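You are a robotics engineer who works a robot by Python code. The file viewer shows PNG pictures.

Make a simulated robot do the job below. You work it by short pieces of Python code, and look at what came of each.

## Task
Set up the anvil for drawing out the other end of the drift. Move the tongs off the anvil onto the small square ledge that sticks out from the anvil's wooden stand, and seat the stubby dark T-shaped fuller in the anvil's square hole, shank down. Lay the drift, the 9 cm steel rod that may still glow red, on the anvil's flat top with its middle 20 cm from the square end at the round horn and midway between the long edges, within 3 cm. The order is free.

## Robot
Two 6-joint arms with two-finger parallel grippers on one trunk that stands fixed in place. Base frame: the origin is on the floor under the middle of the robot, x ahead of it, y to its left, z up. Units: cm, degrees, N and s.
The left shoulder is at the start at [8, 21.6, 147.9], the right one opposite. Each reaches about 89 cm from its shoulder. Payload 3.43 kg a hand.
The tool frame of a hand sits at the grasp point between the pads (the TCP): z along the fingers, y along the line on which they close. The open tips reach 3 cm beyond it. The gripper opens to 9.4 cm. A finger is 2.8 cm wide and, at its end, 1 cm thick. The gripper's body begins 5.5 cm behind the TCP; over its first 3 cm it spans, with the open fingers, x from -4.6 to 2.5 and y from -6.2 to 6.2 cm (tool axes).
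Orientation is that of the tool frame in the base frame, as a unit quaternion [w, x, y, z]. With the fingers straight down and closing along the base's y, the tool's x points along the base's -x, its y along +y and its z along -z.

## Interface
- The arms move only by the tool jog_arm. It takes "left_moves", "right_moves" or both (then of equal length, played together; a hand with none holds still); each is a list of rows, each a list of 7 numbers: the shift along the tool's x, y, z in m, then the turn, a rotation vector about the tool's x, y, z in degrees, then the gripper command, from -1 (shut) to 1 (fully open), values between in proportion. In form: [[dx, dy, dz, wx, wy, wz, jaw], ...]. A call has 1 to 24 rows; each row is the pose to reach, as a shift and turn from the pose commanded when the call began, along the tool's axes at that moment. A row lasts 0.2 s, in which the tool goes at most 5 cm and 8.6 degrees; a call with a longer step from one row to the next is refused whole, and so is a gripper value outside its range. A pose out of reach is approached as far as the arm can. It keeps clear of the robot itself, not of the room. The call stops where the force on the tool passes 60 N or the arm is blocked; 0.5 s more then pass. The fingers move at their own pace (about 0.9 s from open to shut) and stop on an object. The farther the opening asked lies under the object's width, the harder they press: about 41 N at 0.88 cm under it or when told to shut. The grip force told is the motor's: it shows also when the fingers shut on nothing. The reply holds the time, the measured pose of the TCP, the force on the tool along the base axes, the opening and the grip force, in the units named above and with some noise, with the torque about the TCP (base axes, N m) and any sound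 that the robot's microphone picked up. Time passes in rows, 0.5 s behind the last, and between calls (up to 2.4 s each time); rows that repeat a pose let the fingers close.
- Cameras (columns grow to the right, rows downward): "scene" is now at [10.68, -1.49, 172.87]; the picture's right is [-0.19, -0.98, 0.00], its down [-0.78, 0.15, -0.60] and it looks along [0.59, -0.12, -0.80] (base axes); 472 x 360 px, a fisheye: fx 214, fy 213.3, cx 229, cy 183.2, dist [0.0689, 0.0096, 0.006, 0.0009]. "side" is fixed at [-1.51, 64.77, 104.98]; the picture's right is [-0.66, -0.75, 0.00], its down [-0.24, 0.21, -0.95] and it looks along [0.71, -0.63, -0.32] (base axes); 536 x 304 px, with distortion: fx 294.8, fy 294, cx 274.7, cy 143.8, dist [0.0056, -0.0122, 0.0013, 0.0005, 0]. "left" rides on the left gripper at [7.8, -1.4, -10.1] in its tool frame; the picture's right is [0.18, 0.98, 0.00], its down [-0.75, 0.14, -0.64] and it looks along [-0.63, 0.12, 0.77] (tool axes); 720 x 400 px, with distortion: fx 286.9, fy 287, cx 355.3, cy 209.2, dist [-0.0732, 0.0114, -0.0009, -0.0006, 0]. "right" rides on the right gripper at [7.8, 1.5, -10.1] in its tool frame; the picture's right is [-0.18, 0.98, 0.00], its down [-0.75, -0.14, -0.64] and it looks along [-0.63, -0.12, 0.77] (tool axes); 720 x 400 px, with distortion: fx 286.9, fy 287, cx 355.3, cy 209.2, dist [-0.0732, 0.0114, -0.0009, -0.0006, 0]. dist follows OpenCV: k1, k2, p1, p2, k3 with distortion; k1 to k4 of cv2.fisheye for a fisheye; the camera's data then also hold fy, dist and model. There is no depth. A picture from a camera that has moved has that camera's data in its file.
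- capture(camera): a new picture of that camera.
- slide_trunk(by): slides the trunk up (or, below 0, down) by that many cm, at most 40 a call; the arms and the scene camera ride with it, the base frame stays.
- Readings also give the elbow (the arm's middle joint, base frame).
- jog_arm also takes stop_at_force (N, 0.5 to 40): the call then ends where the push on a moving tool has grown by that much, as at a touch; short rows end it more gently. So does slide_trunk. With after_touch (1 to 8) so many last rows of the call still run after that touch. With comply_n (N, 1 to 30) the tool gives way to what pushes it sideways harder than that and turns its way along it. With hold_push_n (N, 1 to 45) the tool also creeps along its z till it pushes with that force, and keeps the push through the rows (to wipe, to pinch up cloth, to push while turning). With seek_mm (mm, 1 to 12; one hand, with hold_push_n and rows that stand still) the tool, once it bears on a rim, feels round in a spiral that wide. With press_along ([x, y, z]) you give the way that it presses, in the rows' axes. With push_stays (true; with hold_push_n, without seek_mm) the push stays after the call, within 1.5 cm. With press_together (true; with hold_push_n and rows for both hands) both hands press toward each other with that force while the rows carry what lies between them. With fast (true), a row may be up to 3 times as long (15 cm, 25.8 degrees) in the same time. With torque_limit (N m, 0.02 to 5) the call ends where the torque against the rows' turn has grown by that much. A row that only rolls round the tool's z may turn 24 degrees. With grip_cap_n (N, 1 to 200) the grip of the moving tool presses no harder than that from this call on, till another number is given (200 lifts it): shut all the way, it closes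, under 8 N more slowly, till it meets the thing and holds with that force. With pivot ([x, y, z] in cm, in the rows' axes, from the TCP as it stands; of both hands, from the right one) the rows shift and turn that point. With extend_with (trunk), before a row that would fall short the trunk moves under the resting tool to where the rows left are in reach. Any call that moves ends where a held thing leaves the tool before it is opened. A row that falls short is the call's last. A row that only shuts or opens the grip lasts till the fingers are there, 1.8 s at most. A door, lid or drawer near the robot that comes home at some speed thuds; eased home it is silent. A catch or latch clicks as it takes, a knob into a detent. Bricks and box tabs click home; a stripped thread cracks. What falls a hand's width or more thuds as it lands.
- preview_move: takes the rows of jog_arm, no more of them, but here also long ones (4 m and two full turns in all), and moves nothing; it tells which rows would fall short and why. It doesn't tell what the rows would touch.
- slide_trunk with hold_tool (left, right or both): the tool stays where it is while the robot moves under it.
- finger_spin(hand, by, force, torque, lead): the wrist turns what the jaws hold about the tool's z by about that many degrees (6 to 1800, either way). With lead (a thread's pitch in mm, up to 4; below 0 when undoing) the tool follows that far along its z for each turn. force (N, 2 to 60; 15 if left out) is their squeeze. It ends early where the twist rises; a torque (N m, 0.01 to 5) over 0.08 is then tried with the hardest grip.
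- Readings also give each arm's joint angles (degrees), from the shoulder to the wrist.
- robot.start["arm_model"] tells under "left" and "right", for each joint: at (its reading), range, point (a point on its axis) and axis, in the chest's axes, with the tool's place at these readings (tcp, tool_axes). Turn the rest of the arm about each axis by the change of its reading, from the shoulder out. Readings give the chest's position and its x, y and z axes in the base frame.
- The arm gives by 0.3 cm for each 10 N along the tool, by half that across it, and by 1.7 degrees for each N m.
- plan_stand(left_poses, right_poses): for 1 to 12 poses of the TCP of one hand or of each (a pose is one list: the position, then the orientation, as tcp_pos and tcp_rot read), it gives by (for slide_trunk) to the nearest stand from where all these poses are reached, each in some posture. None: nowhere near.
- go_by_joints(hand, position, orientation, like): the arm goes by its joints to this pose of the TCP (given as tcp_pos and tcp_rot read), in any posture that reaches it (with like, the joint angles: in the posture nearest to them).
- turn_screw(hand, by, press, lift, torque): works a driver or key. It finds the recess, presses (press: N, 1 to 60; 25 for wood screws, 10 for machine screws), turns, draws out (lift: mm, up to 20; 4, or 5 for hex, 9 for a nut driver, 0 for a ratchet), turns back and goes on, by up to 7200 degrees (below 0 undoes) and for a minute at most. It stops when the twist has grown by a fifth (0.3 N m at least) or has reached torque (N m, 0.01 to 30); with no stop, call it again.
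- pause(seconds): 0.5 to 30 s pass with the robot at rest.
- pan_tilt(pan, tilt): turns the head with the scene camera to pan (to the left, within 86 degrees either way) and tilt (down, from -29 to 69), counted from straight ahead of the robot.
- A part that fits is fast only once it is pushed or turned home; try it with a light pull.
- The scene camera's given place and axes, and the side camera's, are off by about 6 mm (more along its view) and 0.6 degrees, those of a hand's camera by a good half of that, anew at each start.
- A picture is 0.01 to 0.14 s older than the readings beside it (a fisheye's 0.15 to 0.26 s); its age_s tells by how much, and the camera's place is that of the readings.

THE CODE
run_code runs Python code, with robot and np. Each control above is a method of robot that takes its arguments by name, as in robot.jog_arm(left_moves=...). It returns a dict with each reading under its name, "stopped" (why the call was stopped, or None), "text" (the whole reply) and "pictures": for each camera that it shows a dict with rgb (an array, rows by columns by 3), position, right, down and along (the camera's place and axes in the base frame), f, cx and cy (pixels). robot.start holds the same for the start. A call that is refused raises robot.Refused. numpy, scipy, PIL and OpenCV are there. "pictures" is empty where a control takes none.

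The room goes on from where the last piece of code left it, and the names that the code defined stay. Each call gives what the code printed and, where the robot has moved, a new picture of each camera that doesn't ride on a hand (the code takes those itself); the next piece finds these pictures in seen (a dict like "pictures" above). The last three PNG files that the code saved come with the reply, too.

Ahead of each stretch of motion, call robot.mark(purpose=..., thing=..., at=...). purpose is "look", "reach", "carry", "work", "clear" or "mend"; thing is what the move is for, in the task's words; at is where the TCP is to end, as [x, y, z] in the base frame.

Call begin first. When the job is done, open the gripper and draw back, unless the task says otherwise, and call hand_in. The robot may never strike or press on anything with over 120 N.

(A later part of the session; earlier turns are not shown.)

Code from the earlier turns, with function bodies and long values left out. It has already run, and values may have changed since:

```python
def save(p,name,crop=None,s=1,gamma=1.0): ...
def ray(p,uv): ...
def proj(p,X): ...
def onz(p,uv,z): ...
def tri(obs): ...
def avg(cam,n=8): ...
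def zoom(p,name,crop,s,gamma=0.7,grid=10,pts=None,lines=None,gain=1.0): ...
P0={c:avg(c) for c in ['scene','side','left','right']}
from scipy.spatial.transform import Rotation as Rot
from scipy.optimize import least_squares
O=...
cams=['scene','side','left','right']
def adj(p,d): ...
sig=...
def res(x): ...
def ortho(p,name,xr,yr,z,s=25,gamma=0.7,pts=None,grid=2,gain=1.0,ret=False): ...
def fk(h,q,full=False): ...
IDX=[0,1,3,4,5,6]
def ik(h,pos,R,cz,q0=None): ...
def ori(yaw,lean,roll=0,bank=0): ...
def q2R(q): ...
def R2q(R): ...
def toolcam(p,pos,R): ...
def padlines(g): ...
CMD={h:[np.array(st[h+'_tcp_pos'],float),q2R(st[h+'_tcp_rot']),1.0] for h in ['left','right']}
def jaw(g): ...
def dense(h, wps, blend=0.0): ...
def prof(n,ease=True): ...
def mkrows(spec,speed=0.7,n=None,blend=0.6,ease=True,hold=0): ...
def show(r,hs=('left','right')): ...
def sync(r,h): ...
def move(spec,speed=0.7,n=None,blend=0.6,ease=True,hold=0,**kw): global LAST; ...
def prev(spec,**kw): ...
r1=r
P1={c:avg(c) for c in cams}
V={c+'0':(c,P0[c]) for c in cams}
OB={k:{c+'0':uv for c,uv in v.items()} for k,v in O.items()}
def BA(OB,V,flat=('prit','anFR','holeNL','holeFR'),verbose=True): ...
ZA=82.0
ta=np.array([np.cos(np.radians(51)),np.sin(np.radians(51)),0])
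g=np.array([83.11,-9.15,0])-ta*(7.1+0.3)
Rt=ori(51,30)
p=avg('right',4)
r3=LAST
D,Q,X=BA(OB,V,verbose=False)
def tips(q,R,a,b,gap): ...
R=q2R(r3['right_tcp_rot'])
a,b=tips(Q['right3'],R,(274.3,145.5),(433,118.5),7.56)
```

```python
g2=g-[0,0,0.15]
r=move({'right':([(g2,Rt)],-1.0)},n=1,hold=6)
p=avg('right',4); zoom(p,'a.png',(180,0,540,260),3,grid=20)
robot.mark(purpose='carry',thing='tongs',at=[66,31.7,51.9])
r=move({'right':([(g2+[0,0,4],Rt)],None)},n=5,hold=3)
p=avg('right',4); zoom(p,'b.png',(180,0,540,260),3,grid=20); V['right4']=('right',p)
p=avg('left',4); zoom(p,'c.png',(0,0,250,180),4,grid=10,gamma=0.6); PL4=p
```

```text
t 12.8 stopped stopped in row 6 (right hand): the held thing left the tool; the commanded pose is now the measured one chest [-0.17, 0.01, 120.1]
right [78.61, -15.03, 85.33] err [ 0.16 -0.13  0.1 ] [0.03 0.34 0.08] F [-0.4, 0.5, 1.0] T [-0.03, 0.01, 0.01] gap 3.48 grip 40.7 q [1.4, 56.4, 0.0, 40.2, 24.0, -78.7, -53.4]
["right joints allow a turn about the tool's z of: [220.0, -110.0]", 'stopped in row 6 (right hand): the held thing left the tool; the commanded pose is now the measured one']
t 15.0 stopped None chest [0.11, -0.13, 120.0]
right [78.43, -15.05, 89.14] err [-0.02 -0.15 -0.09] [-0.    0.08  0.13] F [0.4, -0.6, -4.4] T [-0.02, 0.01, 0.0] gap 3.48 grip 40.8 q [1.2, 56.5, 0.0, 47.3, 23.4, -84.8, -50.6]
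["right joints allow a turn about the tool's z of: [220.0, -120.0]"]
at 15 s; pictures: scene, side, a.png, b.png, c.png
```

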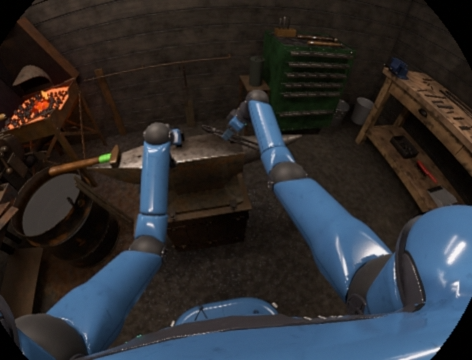

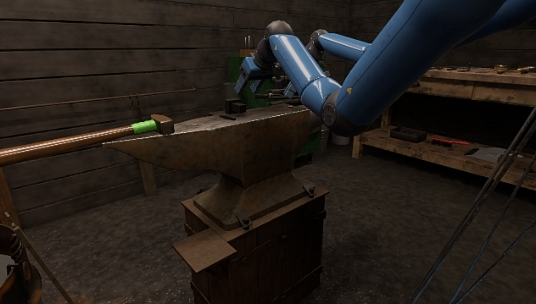

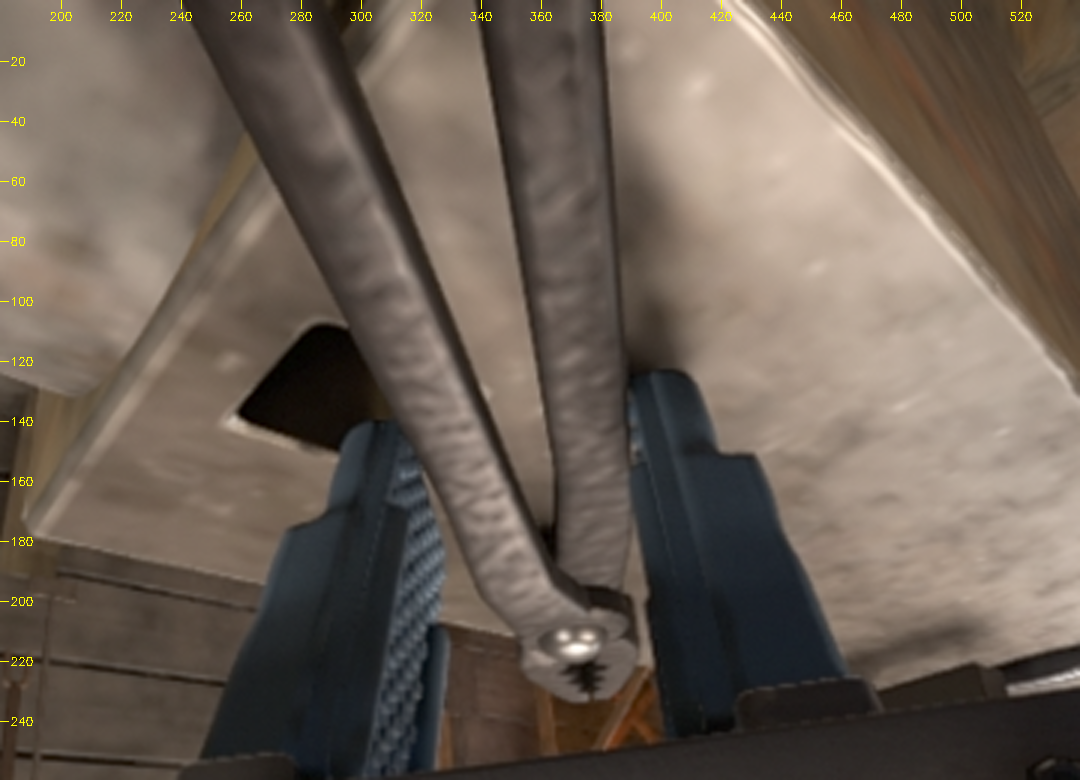

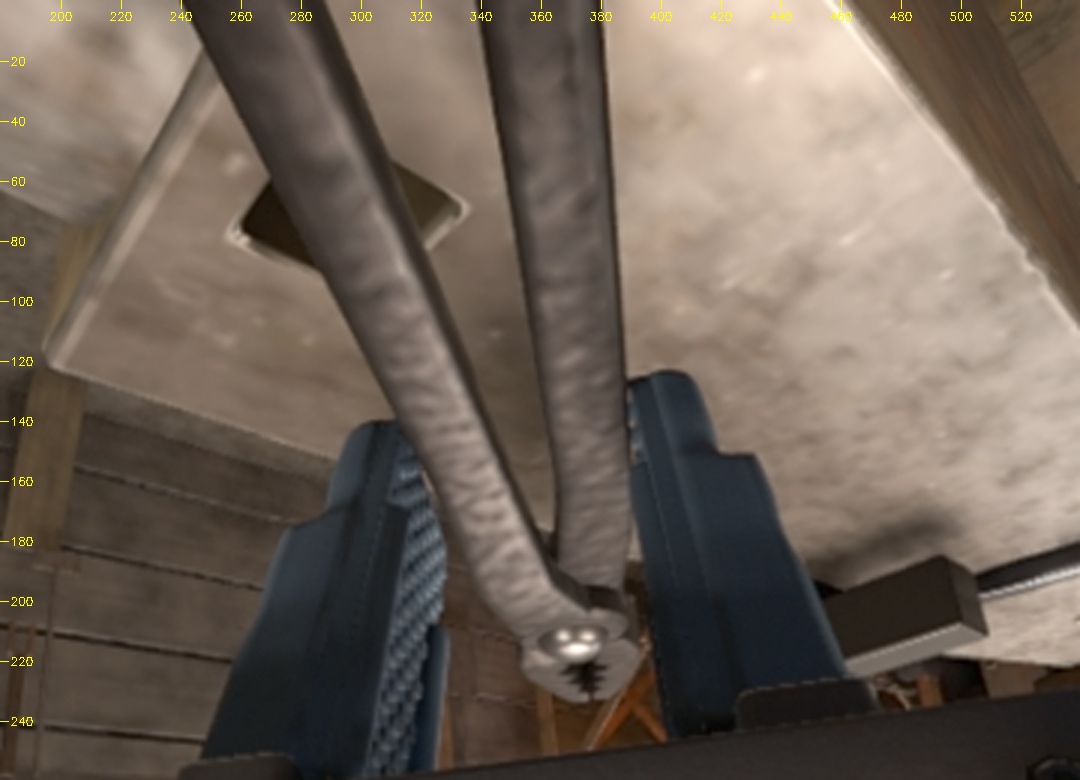

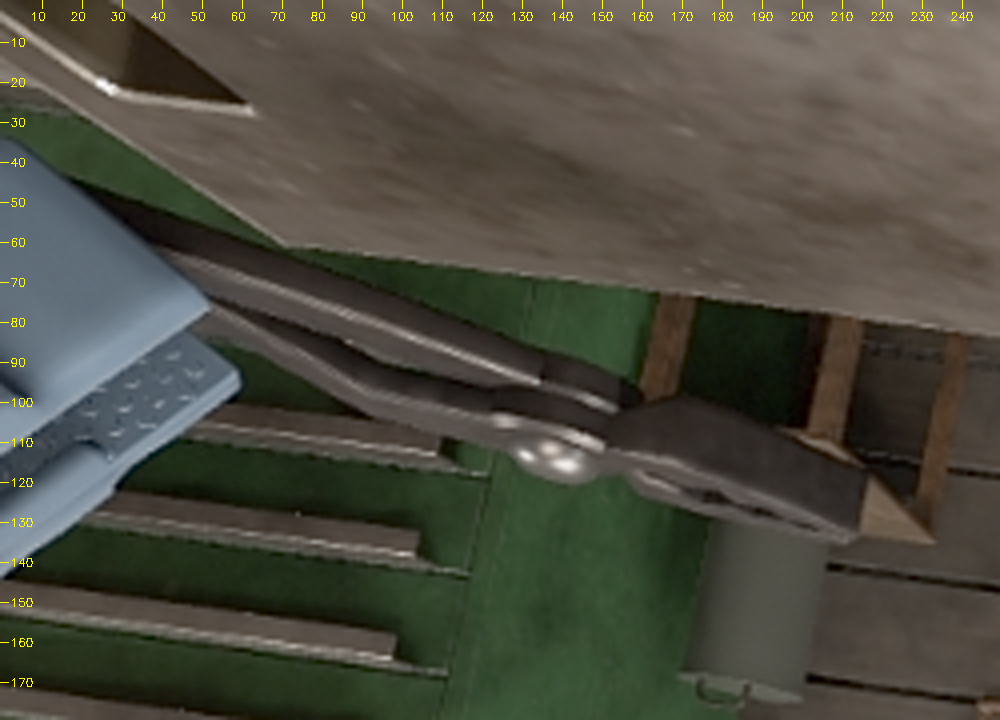

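```python
Rl=ori(42,30)
specC={'right':([([70,-14,90.5],ori(50,30)),([59,-10.5,87.5],ori(48,30)),([56.5,16,62],Rl)],None)}
def sim(spec,cz,q0,**kw):
    rows=mkrows(spec,**kw)
    for h in spec:
        q=q0[h]
        for row in rows[h+'_moves']:
            p=CMD[h][0]+CMD[h][1]@np.array(row[:3])*100; R=CMD[h][1]@Rot.from_rotvec(np.radians(row[3:6])).as_matrix()
            q,e=ik(h,p,R,cz,q); yield h,p,R,q,e
jt=Rt.T@(ta*13.3+[0,0,-3.2])
for h,p,R,q,e in sim(specC,120,{'right':LAST['right_joint angles']},speed=0.6): print(p,p+R@jt,q,round(e,2))
for cz in [120,110,100,90,80,78,76]:
    print(cz,*ik('right',[56.5,16,62],Rl,cz,q),*ik('right',[66.2,32,51.8],Rl,cz,q),ik('left',CMD['left'][0],CMD['left'][1],cz)[0][5])
prev(specC,speed=0.6)
```

```text
[ 77.29 -14.78  89.4 ] [85.68 -4.46 86.2 ] [  1.06  53.68   0.    53.07  23.2  -87.39 -48.99] 0.0
[ 74.96 -14.53  89.75] [83.41 -4.25 86.55] [  0.84  48.77   0.    63.42  23.03 -92.22 -46.42] 0.0
[ 72.06 -14.21  90.17] [80.56 -3.98 86.97] [  0.52  43.71   0.    74.07  22.97 -97.12 -43.67] 0.0
[ 69.22 -13.68  90.14] [77.8  -3.51 86.94] [  -0.05   39.1     0.     82.81   22.86 -100.59  -41.25] 0.0
[ 66.47 -12.88  89.54] [75.13 -2.78 86.34] [  -1.     34.55    0.     90.08   22.52 -102.65  -39.05] 0.0
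[ 63.74 -12.01  88.79] [72.49 -1.99 85.59] [  -2.14   30.12    0.     96.56   22.04 -104.04  -36.99] 0.0
[ 61.06 -11.12  88.03] [69.89 -1.18 84.83] [  -3.44   25.84    0.    102.4    21.44 -104.97  -35.03] 0.0
[59.29 -9.77 86.79] [68.21  0.09 83.59] [  -5.38   22.52    0.    105.34   20.37 -103.93  -33.32] 0.0
[58.75 -7.82 84.92] [67.75  1.97 81.72] [  -8.05   20.55    0.    104.63   18.81 -100.56  -31.8 ] 0.0
[58.55 -5.69 82.87] [67.63  4.02 79.67] [-10.89  19.24   0.   102.56  17.22 -96.48 -30.19] 0.0
[58.35 -3.56 80.83] [67.51  6.07 77.63] [-13.72  18.26   0.   100.05  15.69 -92.33 -28.43] 0.0
[58.15 -1.44 78.78] [67.39  8.12 75.58] [-16.51  17.63   0.    97.08  14.24 -88.1  -26.53] 0.0
[57.94  0.69 76.73] [67.27 10.17 73.53] [-19.25  17.37   0.    93.65  12.84 -83.81 -24.5 ] 0.0
[57.74  2.82 74.69] [67.15 12.22 71.49] [-21.94  17.48   0.    89.73  11.49 -79.46 -22.35] 0.0
[57.54  4.94 72.64] [67.03 14.27 69.44] [-24.57  17.99   0.    85.28  10.17 -75.02 -20.09] 0.0
[57.34  7.07 70.59] [66.91 16.31 67.39] [-27.11  18.92   0.    80.24   8.88 -70.47 -17.73] 0.0
[57.14  9.2  68.55] [66.78 18.36 65.35] [-29.58  20.3    0.    74.51   7.61 -65.75 -15.28] 0.0
[56.94 11.32 66.5 ] [66.66 20.4  63.3 ] [-31.97  22.22   0.    67.91   6.34 -60.76 -12.74] 0.0
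[56.74 13.45 64.46] [66.53 22.45 61.26] [-34.26  24.82   0.    60.13   5.06 -55.33 -10.1 ] 0.0
[56.58 15.15 62.82] [66.43 24.08 59.62] [-36.03  27.57   0.    52.64   4.01 -50.43  -7.9 ] 0.0
[56.5 16.  62. ] [66.38 24.9  58.8 ] [-36.89  29.27   0.    48.25   3.47 -47.68  -6.76] 0.0
120 [-36.89  29.27   0.    48.25   3.47 -47.68  -6.76] 4.160993977428242e-12 [-42.66  45.7    0.    12.51  -0.54 -18.57   1.04] 16.288731423692514 -79.33548225891172
110 [-36.89  25.96   0.    71.92   2.76 -68.01  -5.46] 1.146389757041215e-11 [-42.67  51.52   0.    12.5   -0.53 -24.77   1.02] 10.655428518824657 -91.96889253521798
100 [-36.88  28.78   0.    85.53   2.58 -84.43  -4.68] 1.5983681924103596e-13 [-42.68  58.56   0.    12.5   -0.48 -33.68   0.95] 6.108460603621652 -102.01900707745207
90 [-36.88  35.6    0.    93.25   2.6  -98.95  -4.03] 5.937061551665171e-15 [-42.69  66.64   0.    12.5   -0.43 -44.75   0.88] 2.8765438929581264 -108.71009778483212
80 [ -36.88   45.49    0.     95.87    2.76 -111.44   -3.42] 4.4039266828176976e-14 [-42.69  75.18   0.    12.5   -0.4  -55.93   0.82] 1.0005297057250992 -111.21450034146478
78 [ -36.88   47.76    0.     95.8     2.8  -113.64   -3.31] 2.3517436924582538e-14 [-42.69  76.89   0.    12.5   -0.39 -58.     0.8 ] 0.7787815843043682 -111.10283534202651
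76 [ -36.87   49.84    0.     95.65    2.87 -115.     -3.2 ] 0.2608445349981715 [-42.69  78.59   0.    12.5   -0.38 -60.     0.79] 0.605411947559785 -110.74131602725168
every row is in reach
at 15 s; pictures: scene, side
```

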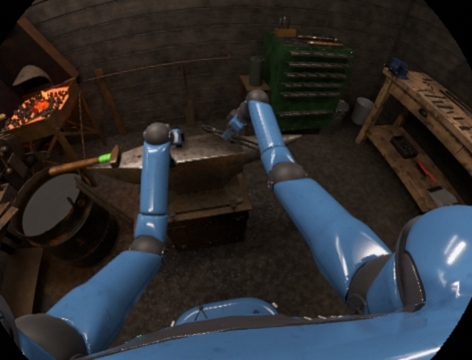

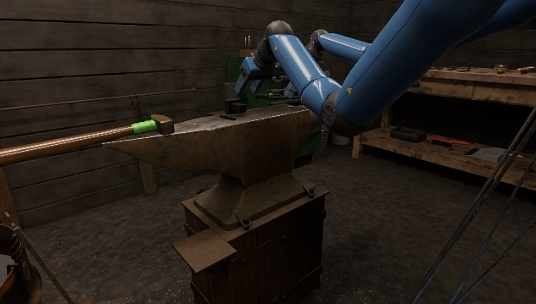

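```python
tp=np.array([64.6,30.5,48.52+3.3])
print(ik('right',tp,Rl,80,q))
robot.mark(purpose='carry',thing='tongs',at=tp.tolist())
specC={'right':([([70,-14,90.5],ori(50,30)),([59,-10.5,87.5],ori(48,30)),([56.5,18.5,63],Rl)],None)}
r=move(specC,speed=0.6)
P5={c:avg(c,4) for c in cams}
zoom(P5['right'],'a.png',(0,0,720,400),2,grid=20)
zoom(P5['left'],'b.png',(0,0,250,110),4,grid=20)
```

```text
(array([-42.68,  66.55,   0.  ,  31.11,  -0.36, -67.67,   0.73]), 7.582025583894922e-13)
t 19.8 stopped None chest [0.05, 0.1, 120.03]
right [56.32, 18.48, 63.16] err [-0.18 -0.02  0.16] [ 0.07 -0.01 -0.13] F [0.0, -0.4, -4.4] T [-0.03, 0.04, 0.01] gap 3.48 grip 41.0 q [-39.2, 31.6, 0.0, 46.6, 2.0, -48.1, -3.7]
["right joints allow a turn about the tool's z of: [170.0, -160.0]"]
at 20 s; pictures: scene, side, a.png, b.png
```

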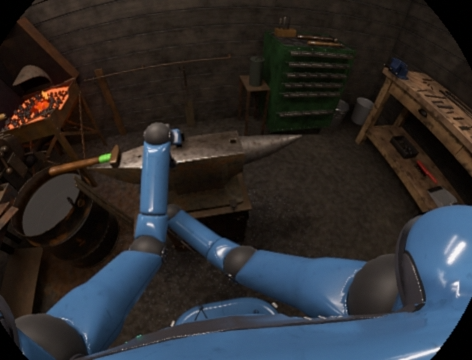

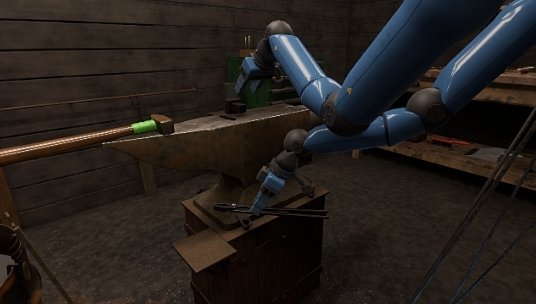

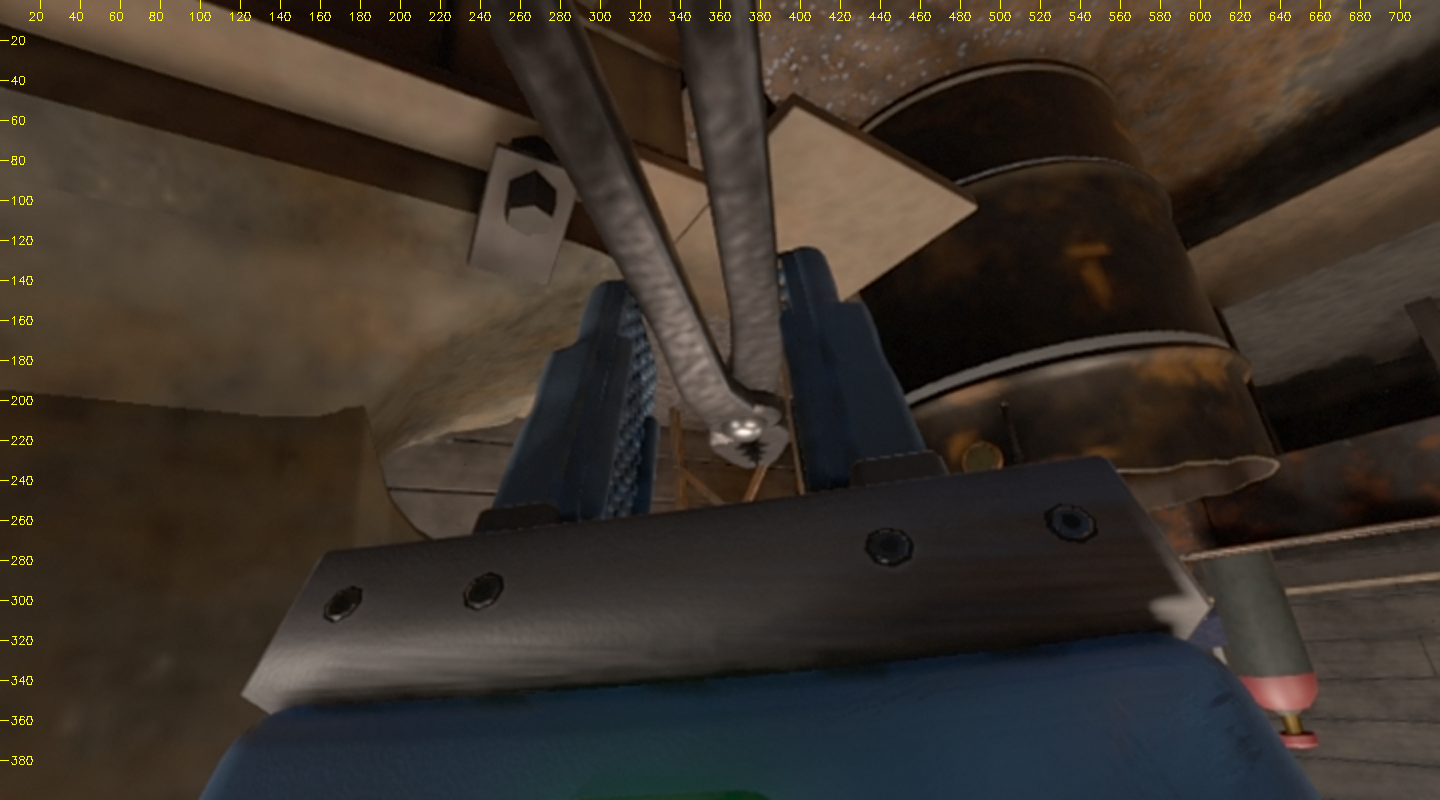

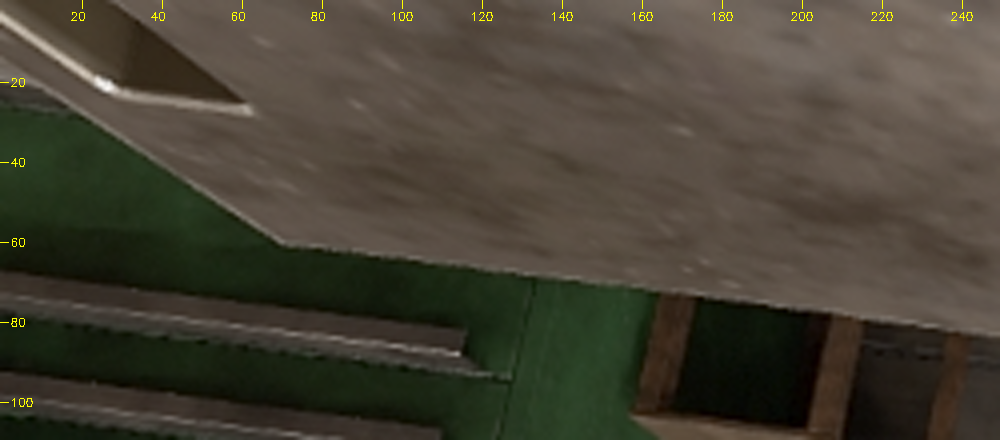

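```python
def skel(h,p,R,cz,q0):
    q,e=ik(h,p,R,cz,q0); t,Rr,pts=fk(h,q,True); o=np.array([0,0,cz])
    P=[pts[1]+o,pts[3]+o,pts[5]+o,t+o]
    return np.concatenate([np.linspace(P[i],P[i+1],25) for i in range(3)]),q,e,P
ql=r1['left_joint angles']; qr=LAST['right_joint angles']
for Lp in [[73.5,8.5,93.5],[79,7.5,99],[77,8,102]]:
    print(Lp)
    for cz,Rp in [(113,[56.5,18.5,56]),(100,[56.5,18.5,56]),(92,[56.5,18.5,56]),(86,[56.5,18.5,56]),(80,[56.5,18.5,56]),(80,[64.6,30.5,54]),(80,[59,25,58]),(90,[59,25,58])]:
        A,q,e,PA=skel('left',Lp,ori(-2,45),cz,ql);B,q2,e2,PB=skel('right',Rp,Rl,cz,qr)
        print('  ',cz,Rp,round(np.linalg.norm(A[:,None]-B[None],axis=2).min(),1),PA[1],q[[3,5]],round(e,2),q2[[3,5]],round(e2,2))
q5=adj(P5['right'],D['right']); print(onz(q5,(396,54),48.52),onz(q5,(489,104),48.52))
zoom(P5['side'],'a.png',(160,90,460,290),4.5,gamma=0.6,grid=20)
```

```text
[73.5, 8.5, 93.5]
   113 [56.5, 18.5, 56] 16.2 [34.28 15.08 88.68] [ 91.57 -89.44] 0.0 [ 44.72 -47.2 ] 0.0
   100 [56.5, 18.5, 56] 12.7 [39.37 13.83 83.25] [  90.61 -102.85] 0.0 [ 73.8  -73.06] 0.0
   92 [56.5, 18.5, 56] 10.4 [41.8  13.24 81.4 ] [  85.74 -108.37] 0.0 [ 83.39 -85.68] 0.0
   86 [56.5, 18.5, 56] 9.2 [42.95 12.95 80.65] [  79.78 -110.86] 0.0 [ 88.1  -94.28] 0.0
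   80 [56.5, 18.5, 56] 8.8 [43.33 12.86 80.41] [  71.52 -111.67] 0.0 [  90.91 -102.15] 0.0
   80 [64.6, 30.5, 54] 10.1 [43.33 12.86 80.41] [  71.52 -111.67] 0.0 [ 34.03 -71.07] 0.0
   80 [59, 25, 58] 8.8 [43.33 12.86 80.41] [  71.52 -111.67] 0.0 [ 73.43 -95.17] 0.0
   90 [59, 25, 58] 8.3 [42.26 13.12 81.09] [  83.99 -109.37] 0.0 [ 68.06 -82.78] 0.0
[79, 7.5, 99]
   113 [56.5, 18.5, 56] 20.1 [38.93 14.13 95.34] [ 76.13 -86.88] 0.0 [ 44.72 -47.2 ] 0.0
   100 [56.5, 18.5, 56] 18.5 [42.31 13.32 91.12] [ 71.03 -96.58] 0.0 [ 73.8  -73.06] 0.0
   92 [56.5, 18.5, 56] 17.3 [43.34 13.08 90.1 ] [ 62.55 -99.19] 0.0 [ 83.39 -85.68] 0.0
   86 [56.5, 18.5, 56] 17.6 [43.14 13.12 90.29] [ 52.31 -98.7 ] 0.0 [ 88.1  -94.28] 0.0
   80 [56.5, 18.5, 56] 20.0 [41.36 13.55 92.17] [ 34.83 -94.03] 0.0 [  90.91 -102.15] 0.0
   80 [64.6, 30.5, 54] 21.5 [41.36 13.55 92.17] [ 34.83 -94.03] 0.0 [ 34.03 -71.07] 0.0
   80 [59, 25, 58] 19.7 [41.36 13.55 92.17] [ 34.83 -94.03] 0.0 [ 73.43 -95.17] 0.0
   90 [59, 25, 58] 16.4 [43.39 13.07 90.05] [ 59.6  -99.31] 0.0 [ 68.06 -82.78] 0.0
[77, 8, 102]
   113 [56.5, 18.5, 56] 20.2 [39.04 14.12 95.54] [ 82.12 -93.16] 0.0 [ 44.72 -47.2 ] 0.0
   100 [56.5, 18.5, 56] 19.3 [42.52 13.29 92.02] [  75.14 -102.08] 0.0 [ 73.8  -73.06] 0.0
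   92 [56.5, 18.5, 56] 18.4 [43.38 13.08 91.3 ] [  65.62 -104.1 ] 0.0 [ 83.39 -85.68] 0.0
   86 [56.5, 18.5, 56] 18.9 [42.96 13.18 91.64] [  54.63 -103.12] 0.0 [ 88.1  -94.28] 0.0
   80 [56.5, 18.5, 56] 21.5 [40.84 13.69 93.58] [ 36.43 -97.95] 0.0 [  90.91 -102.15] 0.0
   80 [64.6, 30.5, 54] 22.7 [40.84 13.69 93.58] [ 36.43 -97.95] 0.0 [ 34.03 -71.07] 0.0
   80 [59, 25, 58] 21.2 [40.84 13.69 93.58] [ 36.43 -97.95] 0.0 [ 73.43 -95.17] 0.0
   90 [59, 25, 58] 17.6 [43.37 13.08 91.31] [  62.42 -104.06] 0.0 [ 68.06 -82.78] 0.0
[58.69 25.61 48.52] [58.62 38.77 48.52]
at 20 s; pictures: a.png
```

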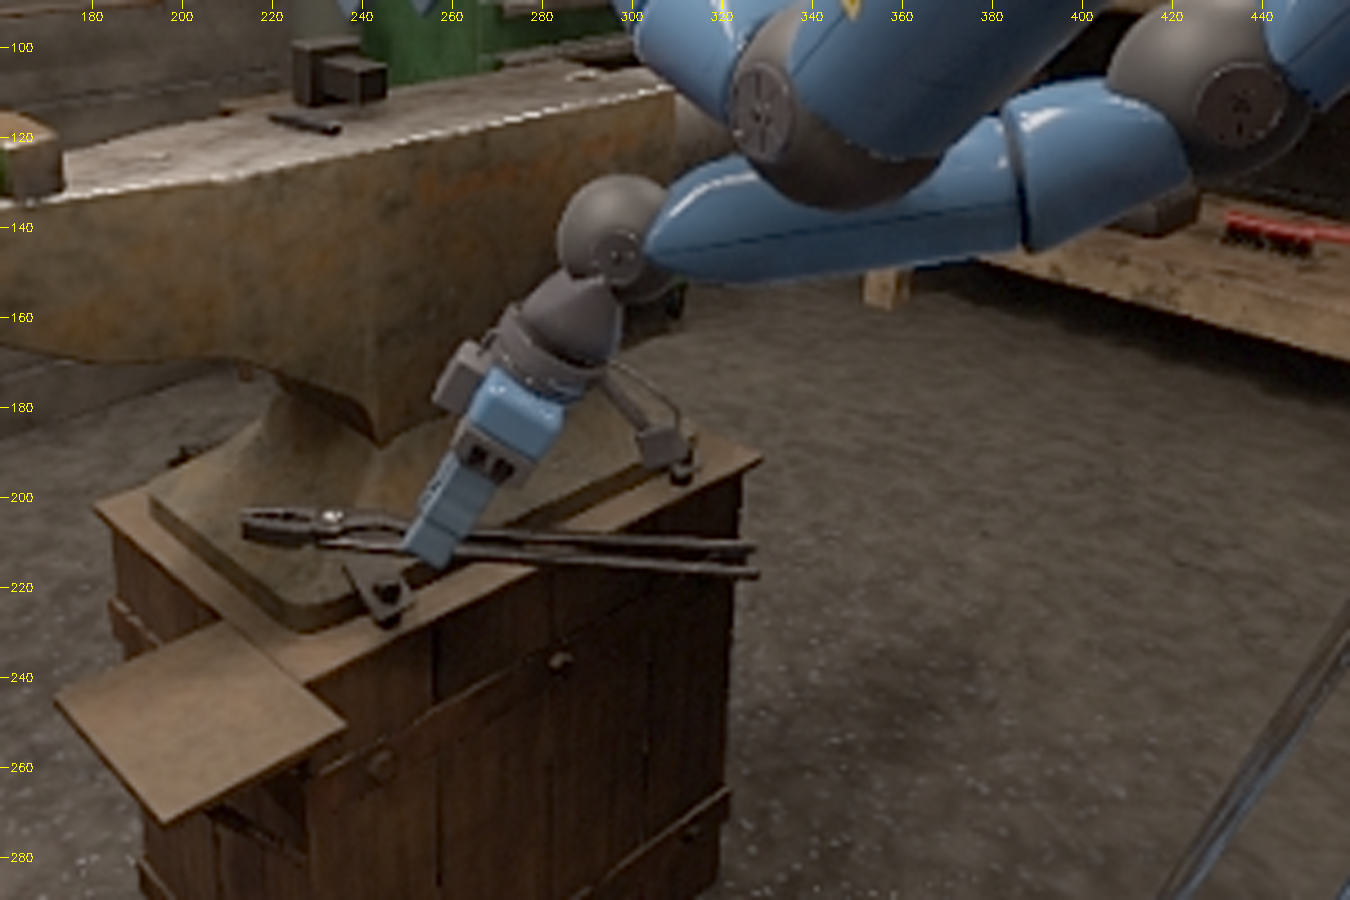

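```python
robot.mark(purpose='reach',thing='fuller',at=[78,7.5,100.5])
r=move({'left':([([78,7.5,100.5],ori(-1,45))],None)})
robot.mark(purpose='carry',thing='tongs',at=tp.tolist())
r=robot.slide_trunk(by=-6,hold_tool='left'); CMD['right'][0]=CMD['right'][0]-[0,0,6]; show(r)
assert not r['stopped']
r=robot.slide_trunk(by=-34,hold_tool='both'); show(r)
p=avg('side',4); zoom(p,'a.png',(160,40,460,290),4,gamma=0.6,grid=20)
```

```text
t 21.6 stopped None chest [0.04, 0.07, 120.03]
left [78.05, 7.76, 100.24] err [ 0.05  0.26 -0.26] [-0.09  0.08 -0.28] F [0.5, -0.9, 0.0] T [0.04, -0.03, -0.03] gap 4.84 grip 0.0 q [-13.8, 48.5, 0.0, 78.5, -8.9, -82.8, 10.1]
["left joints allow a turn about the tool's z of: [180.0, -160.0]"]
t 23.1 stopped None chest [0.24, 0.03, 114.07]
left [78.09, 7.76, 100.27] err [ 0.09  0.26 -0.23] [-0.09  0.08 -0.28] F [-1.0, -0.1, 0.4] T [0.0, 0.02, -0.04] gap 4.84 grip 0.1 q [-13.8, 54.2, 0.0, 79.2, -8.8, -89.1, 9.1]
right [56.24, 18.41, 57.25] err [-0.26 -0.09  0.25] [ 0.03  0.09 -0.12] F [-0.2, 0.1, -4.2] T [0.0, 0.04, -0.01] gap 3.48 grip 40.9 q [-39.2, 31.6, 0.0, 46.7, 2.0, -48.3, -3.8]
t 28.7 stopped None chest [0.11, -0.01, 80.25]
left [78.11, 7.56, 100.32] err [ 0.11  0.06 -0.18] [-0.03  0.33 -0.13] F [-0.6, 0.3, 0.6] T [0.0, 0.0, 0.02] gap 4.84 grip 0.1 q [-13.8, 103.8, 0.0, 37.2, -8.9, -96.7, 7.9]
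right [56.29, 18.44, 57.22] err [-0.21 -0.06  0.22] [0.11 0.12 0.02] F [0.0, -0.5, -4.9] T [-0.06, 0.05, -0.01] gap 3.48 grip 41.6 q [-39.1, 41.9, 0.0, 91.7, 1.6, -103.6, -2.1]
at 29 s; pictures: scene, side, a.png
```

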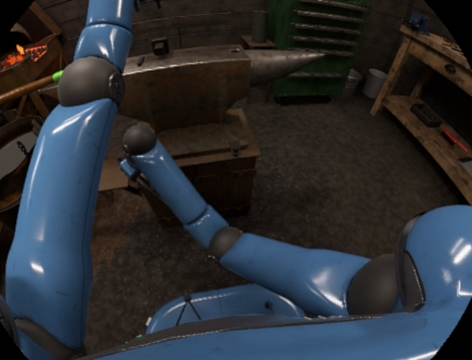

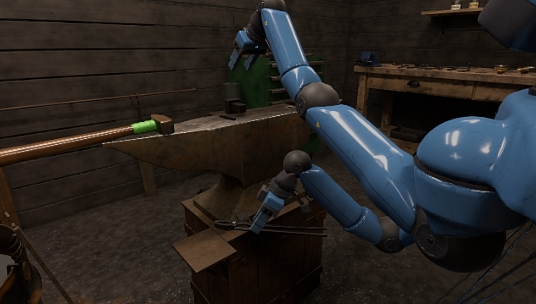

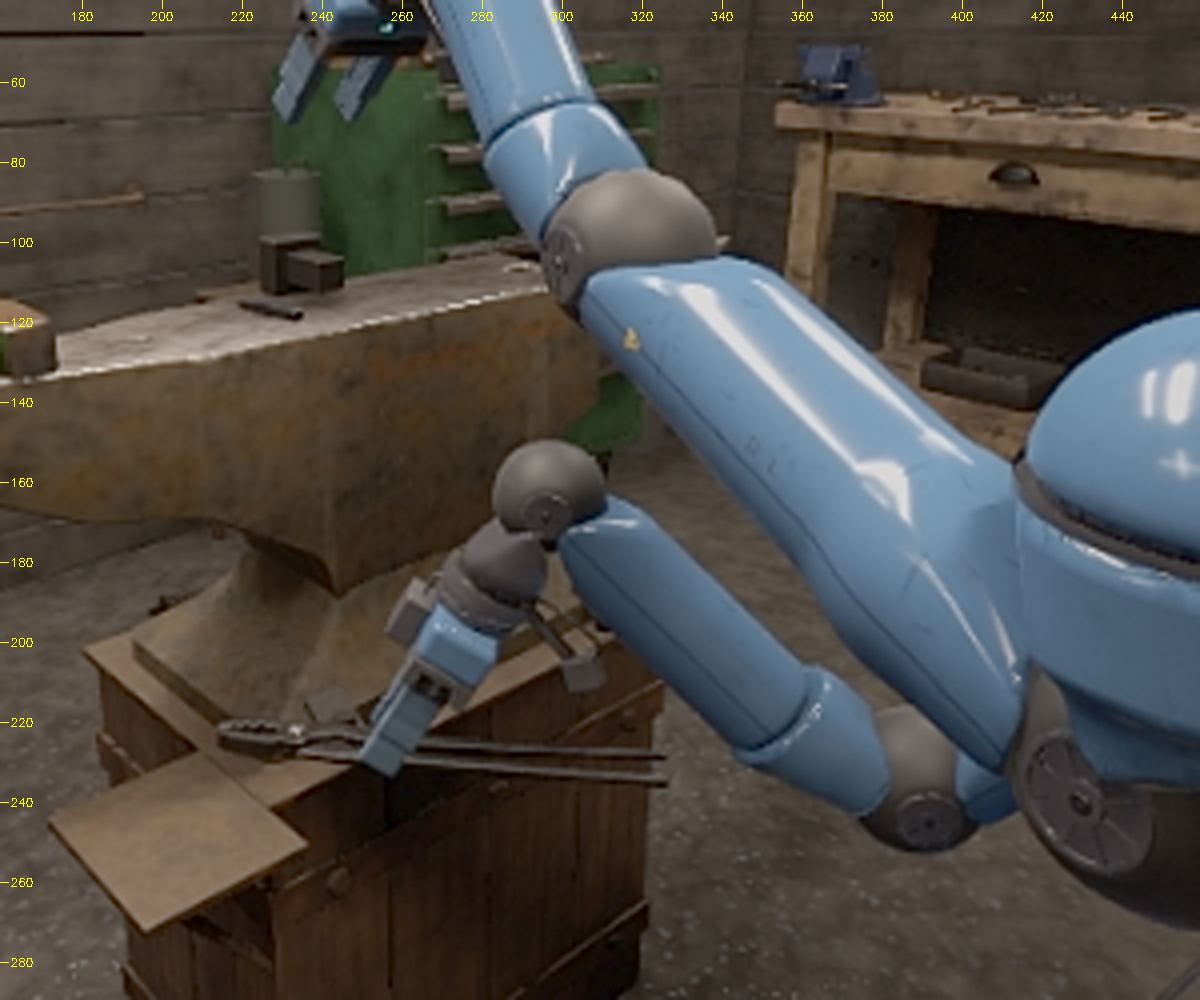

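```python
tp=np.array([64.7,30.7,48.52+3.3])
robot.mark(purpose='carry',thing='tongs',at=tp.tolist())
r=move({'right':([(tp+[-0.6,-0.8,3],Rl),(tp+[0,0,0.9],Rl)],None)},speed=0.5)
r=move({'right':([(tp-[0,0,0.9],Rl)],None)},n=9,ease=False,stop_at_force=4)
p=avg('side',4); zoom(p,'a.png',(160,180,340,290),6,gamma=0.6,grid=20)
p=avg('right',4); zoom(p,'b.png',(0,0,720,400),2,grid=20)
```

```text
t 30.9 stopped None chest [0.11, -0.01, 80.25]
right [64.51, 30.77, 53.06] err [-0.19  0.07  0.34] [0.11 0.12 0.02] F [0.7, -0.4, -4.6] T [-0.01, 0.02, 0.04] gap 3.48 grip 41.4 q [-43.0, 67.2, 0.0, 31.5, -0.4, -68.7, 1.0]
["right joints allow a turn about the tool's z of: [170.0, -170.0]"]
t 33.0 stopped stopped in row 8 (right hand): the force on the tool changed by as much as was asked; the commanded pose now lies on the row's line, as far along as the tool got chest [0.1, -0.01, 80.24]
right [64.56, 30.77, 51.92] err [-0.14  0.07  1.  ] [0.11 0.12 0.02] F [0.3, -0.9, -3.3] T [0.05, -0.04, -0.01] gap 3.48 grip 41.0 q [-42.9, 66.7, 0.0, 30.8, -0.4, -67.4, 0.9]
["right joints allow a turn about the tool's z of: [170.0, -170.0]", "stopped in row 8 (right hand): the force on the tool changed by as much as was asked; the commanded pose now lies on the row's line, as far along as the tool got"]
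at 33 s; pictures: scene, side, a.png, b.png
```

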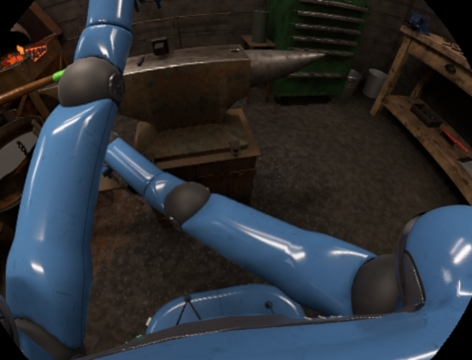

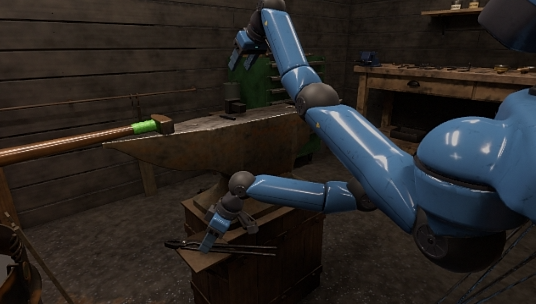

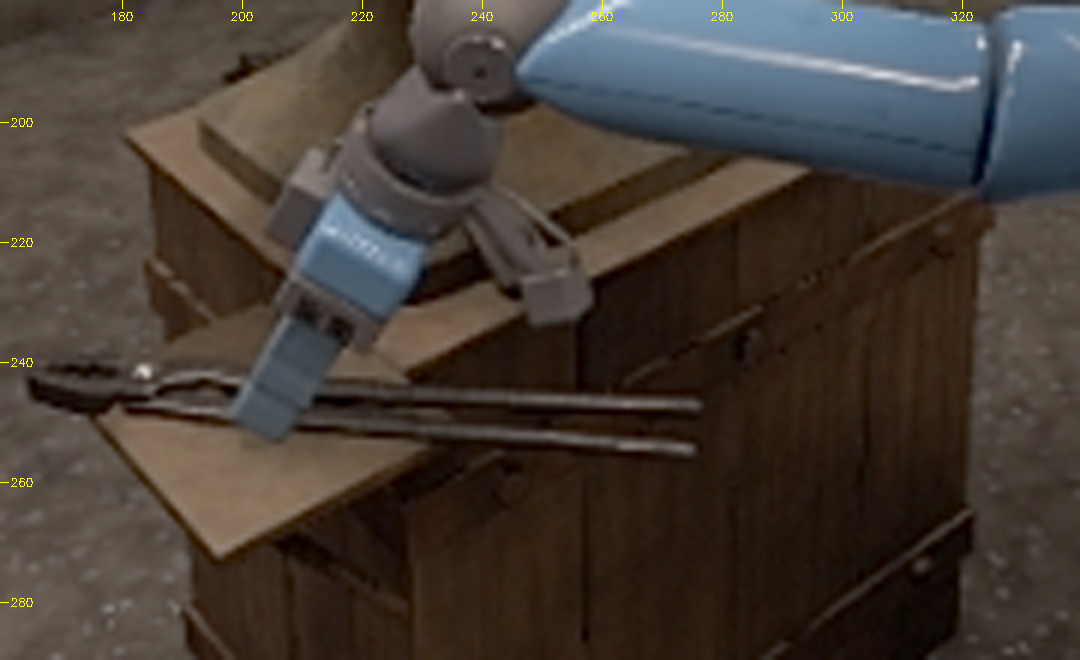

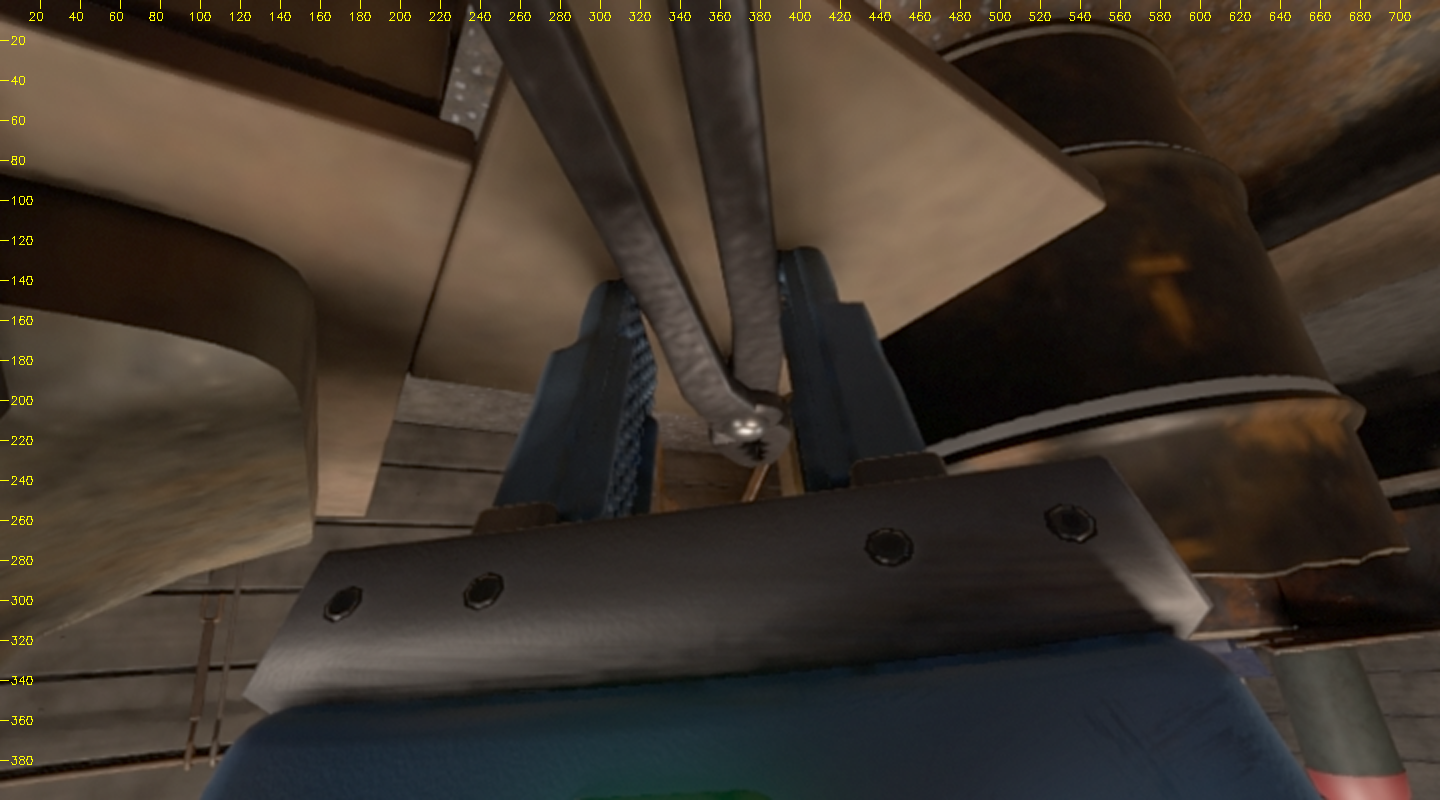

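```python
from scipy.optimize import minimize
# fuller frame: origin at the shank's root, z toward the head, y along the ridge
RF0=np.array([[0,0,-1],[0,1,0],[1,0,0]],float).T; pF0=np.array([84.45,6.83,84.5])
RLg=ori(0,45); pLg=np.array([81.05,6.83,85.75])
TL=(RF0.T@(pLg-pF0),RF0.T@RLg)
def TRk(k,lean=30):
    Z=Rot.from_euler('z',90*k,degrees=True).as_matrix(); return Z@np.array([-0.85,0,3.65]),Z@ori(0,lean)
qLp,_=ik('left',pLg+[0,0,6],RLg,120,ql); qRi,_=ik('right',[79.4,-16.65,92],ori(0,30),120,[-4,50,0,52,0,-72,4]); print(qLp,qRi)
lo=np.array([-100,-30,25,-150,-108,-160]);hi=np.array([100,115,138,150,108,160])
ang=lambda A,B:np.degrees(Rot.from_matrix(A.T@B).magnitude())
def ex(x): q=np.zeros(7);q[IDX]=x;return q
rng=np.random.default_rng(0); SOL=[]
for k in range(4):
    TR=TRk(k)
    def f(x):
        pl,Rl_=fk('left',ex(x[:6]));pr,Rr=fk('right',ex(x[6:]))
        RF=Rl_@TL[1].T;pF=pl-RF@TL[0]
        return np.r_[30*(pF+RF@TR[0]-pr),1500*Rot.from_matrix(RF@TR[1]@Rr.T).as_rotvec(),0.5*(x[:6]-qLp[IDX]),0.5*(x[6:]-qRi[IDX]),np.degrees(Rot.from_matrix(Rl_@RLg.T).as_rotvec()),np.degrees(Rot.from_matrix(Rr@ori(0,30).T).as_rotvec()),30*max(0,-22-pF[2])]
    for t in range(4):
        x0=np.clip(np.r_[qLp[IDX],qRi[IDX]]+rng.normal(0,35,12)*(t>0),np.r_[lo,lo]+1,np.r_[hi,hi]-1)
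        s=least_squares(f,x0,bounds=(np.r_[lo,lo],np.r_[hi,hi]),max_nfev=60)
        pl,Rl_=fk('left',ex(s.x[:6]));pr,Rr=fk('right',ex(s.x[6:]));RF=Rl_@TL[1].T;pF=pl-RF@TL[0]+[0,0,120]
        SOL.append((k,s.cost,s.x,pF,RF))
        print(k,round(s.cost),np.round(s.x),pF,RF[:,2],round(ang(Rl_,RLg)),round(ang(Rr,ori(0,30))))
```

```text
[-14.11  47.96   0.    62.66 -10.79 -66.9   14.36] [ -4.59  51.8    0.    61.61  -2.31 -83.51   4.24]
0 3415 [ -23.   12.  101.  -33.  -21.   20.  -14.   79.   25.   14. -108.   28.] [69.7   0.44 97.99] [ 0.6  -0.26  0.76] 53 41
0 3415 [ -23.   12.  101.  -33.  -21.   20.  -14.   79.   25.   14. -108.   28.] [69.7   0.44 97.99] [ 0.6  -0.26  0.76] 53 41
0 3415 [ -23.   12.  101.  -33.  -21.   20.  -14.   79.   25.   14. -108.   28.] [69.7   0.44 97.99] [ 0.6  -0.26  0.76] 53 41
0 24967 [ -24.  106.   25.  107. -108.  137.    2.   42.  138.   31.  -15.   13.] [ 45.21 -18.75 150.  ] [-0.56 -0.44 -0.7 ] 140 136
1 5318 [  -7.   25.  100.   53.  -56.  -26.   -2.   78.   25.   50. -108.   -6.] [ 70.16  -2.03 103.11] [ 0.64 -0.46  0.62] 59 62
1 14863 [-100.   99.   36.  -49. -107.   98.   46.   63.  109. -150. -108.  131.] [ 14.55 -45.67 133.84] [ 0.98  0.12 -0.13] 39 110
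1 22393 [ -39.   73.   68. -150. -108.  -92.  -50.   76.   48. -148. -108.   -1.] [ 46.55   6.76 141.21] [ 0.34  0.94 -0.05] 128 118
1 5318 [  -7.   25.  100.   53.  -56.  -26.   -2.   78.   25.   50. -108.   -6.] [ 70.16  -2.03 103.11] [ 0.64 -0.46  0.62] 59 62
2 10694 [  -3.   49.   77.   87.  -90.   -7.    6.   62.   57.   91. -108.  -14.] [ 66.03  -5.32 114.55] [ 0.51 -0.74  0.45] 89 91
2 10694 [  -3.   49.   77.   87.  -90.   -7.    6.   62.   57.   91. -108.  -14.] [ 66.03  -5.32 114.55] [ 0.51 -0.74  0.45] 89 91
2 19776 [  17.    5.   84. -150. -108.   81.  -72.   81.   25.  -20. -108.  124.] [ 35.24  40.46 100.18] [-0.01 -0.27  0.96] 152 57
2 10694 [  -3.   49.   77.   87.  -90.   -7.    6.   62.   57.   91. -108.  -14.] [ 66.03  -5.32 114.55] [ 0.51 -0.74  0.45] 89 91
3 7137 [ -34.   41.   43. -112.  -99.   79.  -36.   78.   25.  -26. -108.   42.] [65.95  8.46 97.95] [0.34 0.27 0.9 ] 88 32
3 7137 [ -34.   41.   43. -112.  -99.   79.  -36.   78.   25.  -26. -108.   42.] [65.95  8.45 97.95] [0.34 0.27 0.9 ] 88 32
3 9649 [  14.  -20.  119.  -13.   19.  -34.  -44.   79.   25.   13. -108.   97.] [51.19 29.24 97.98] [ 0.49 -0.46  0.74] 85 65
3 7137 [ -34.   41.   43. -112.  -99.   79.  -36.   78.   25.  -26. -108.   42.] [65.95  8.45 97.95] [0.34 0.27 0.9 ] 88 32
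at 33 s; pictures: none, as the robot has not moved
```

```python
lo=np.array([-100,-30,35,-150,-105,-160]);hi=np.array([100,115,138,150,-30,160])
TR=TRk(0)
def f(x):
    pl,Rl_=fk('left',ex(x[:6]));pr,Rr=fk('right',ex(x[6:]))
    RF=Rl_@TL[1].T;pF=pl-RF@TL[0]
    return np.r_[30*(pF+RF@TR[0]-pr),1500*Rot.from_matrix(RF@TR[1]@Rr.T).as_rotvec(),0.5*(x[:6]-qLp[IDX]),0.5*(x[6:]-qRi[IDX]),np.degrees(Rot.from_matrix(Rl_@RLg.T).as_rotvec()),np.degrees(Rot.from_matrix(Rr@ori(0,30).T).as_rotvec()),30*max(0,-24-pF[2])]
s=least_squares(f,np.r_[qLp[IDX],qRi[IDX]],bounds=(np.r_[lo,lo],np.r_[hi,hi]),max_nfev=80)
pl,Rl_=fk('left',ex(s.x[:6]));RFh=Rl_@TL[1].T;pFh=pl-RFh@TL[0]+[0,0,120]
print(np.round(s.x),pFh,RFh)
pRh,RRh=pFh+RFh@TR[0],RFh@TR[1]; print(pRh,RRh)
p0=CMD['right'][0].copy()
specW={'right':([(p0+[-1.5,-1.5,6],Rl),([56,17,58.5],ori(32,24)),([56,-11,57],ori(0,10))],None)}
for h,p,R,q,e in sim(specW,80.2,{'right':LAST['right_joint angles']}): print(p,q,round(e,2))
robot.mark(purpose='clear',thing='tongs',at=[56,-11,57])
r=move({'right':([(p0,CMD['right'][1])],jaw(7.4))},n=1,hold=2)
p=avg('right',4); zoom(p,'b.png',(0,0,720,400),1.5,grid=20)
```

```text
[ -24.   10.   94.  -91.  -30.   63.  -17.   72.   35.   21. -105.   12.] [68.85  6.26 95.95] [[ 0.8  -0.18  0.57]
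 [ 0.34  0.92 -0.19]
 [-0.49  0.34  0.8 ]]
[70.23  5.29 99.3 ] [[-0.98 -0.18 -0.09]
 [-0.2   0.92  0.33]
 [ 0.02  0.34 -0.94]]
[64.24 30.45 53.19] [-42.82  65.5    0.    35.41  -0.3  -70.93   0.87] 0.0
[63.6  29.79 55.7 ] [-42.81  63.51   0.    44.09  -0.36 -77.64   0.83] 0.0
[62.45 28.16 57.68] [-42.58  60.39   0.    54.49  -0.7  -85.47   1.43] 0.0
[60.85 25.43 58.1 ] [-42.02  55.72   0.    65.51  -1.38 -93.15   2.76] 0.0
[59.17 22.51 58.24] [-41.34  51.55   0.    75.05  -2.08 -99.98   4.04] 0.0
[57.49 19.59 58.38] [ -40.58   47.98    0.     83.35   -2.78 -106.19    5.12] 0.0
[56.28 16.54 58.43] [ -39.28   45.15    0.     89.96   -3.28 -111.5     6.15] 0.0
[56.   13.25 58.3 ] [ -37.     42.98    0.     94.47   -3.4  -115.      7.3 ] 0.21
[56.    9.88 58.12] [ -34.3    39.98    0.     98.63   -3.44 -115.      8.4 ] 1.49
[56.    6.51 57.94] [ -31.41   37.14    0.    102.47   -3.43 -115.      9.33] 2.65
[56.    3.15 57.76] [ -28.33   34.5     0.    105.9    -3.39 -115.     10.07] 3.69
[56.   -0.22 57.58] [ -25.06   32.11    0.    108.87   -3.34 -115.     10.62] 4.64
[56.   -3.59 57.4 ] [ -21.63   30.      0.    111.33   -3.33 -115.     10.98] 5.48
[56.   -6.96 57.22] [ -18.06   28.22    0.    113.26   -3.38 -115.     11.14] 6.24
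[56.   -9.65 57.07] [ -15.12   27.05    0.    114.41   -3.51 -115.     11.14] 6.79
[ 56. -11.  57.] [ -13.63   26.55    0.    114.85   -3.59 -115.     11.09] 7.05
t 34.6 stopped None chest [0.06, -0.03, 80.25]
right [64.43, 30.67, 52.01] err [-0.13 -0.1   0.09] [-0.1  -0.04 -0.03] F [-0.2, 0.5, 1.4] T [-0.07, 0.0, 0.01] gap 7.39 grip 0.0 q [-42.9, 66.5, 0.0, 31.1, -0.4, -67.6, 0.9]
["right joints allow a turn about the tool's z of: [170.0, -170.0]"]
at 35 s; pictures: scene, side, b.png
```

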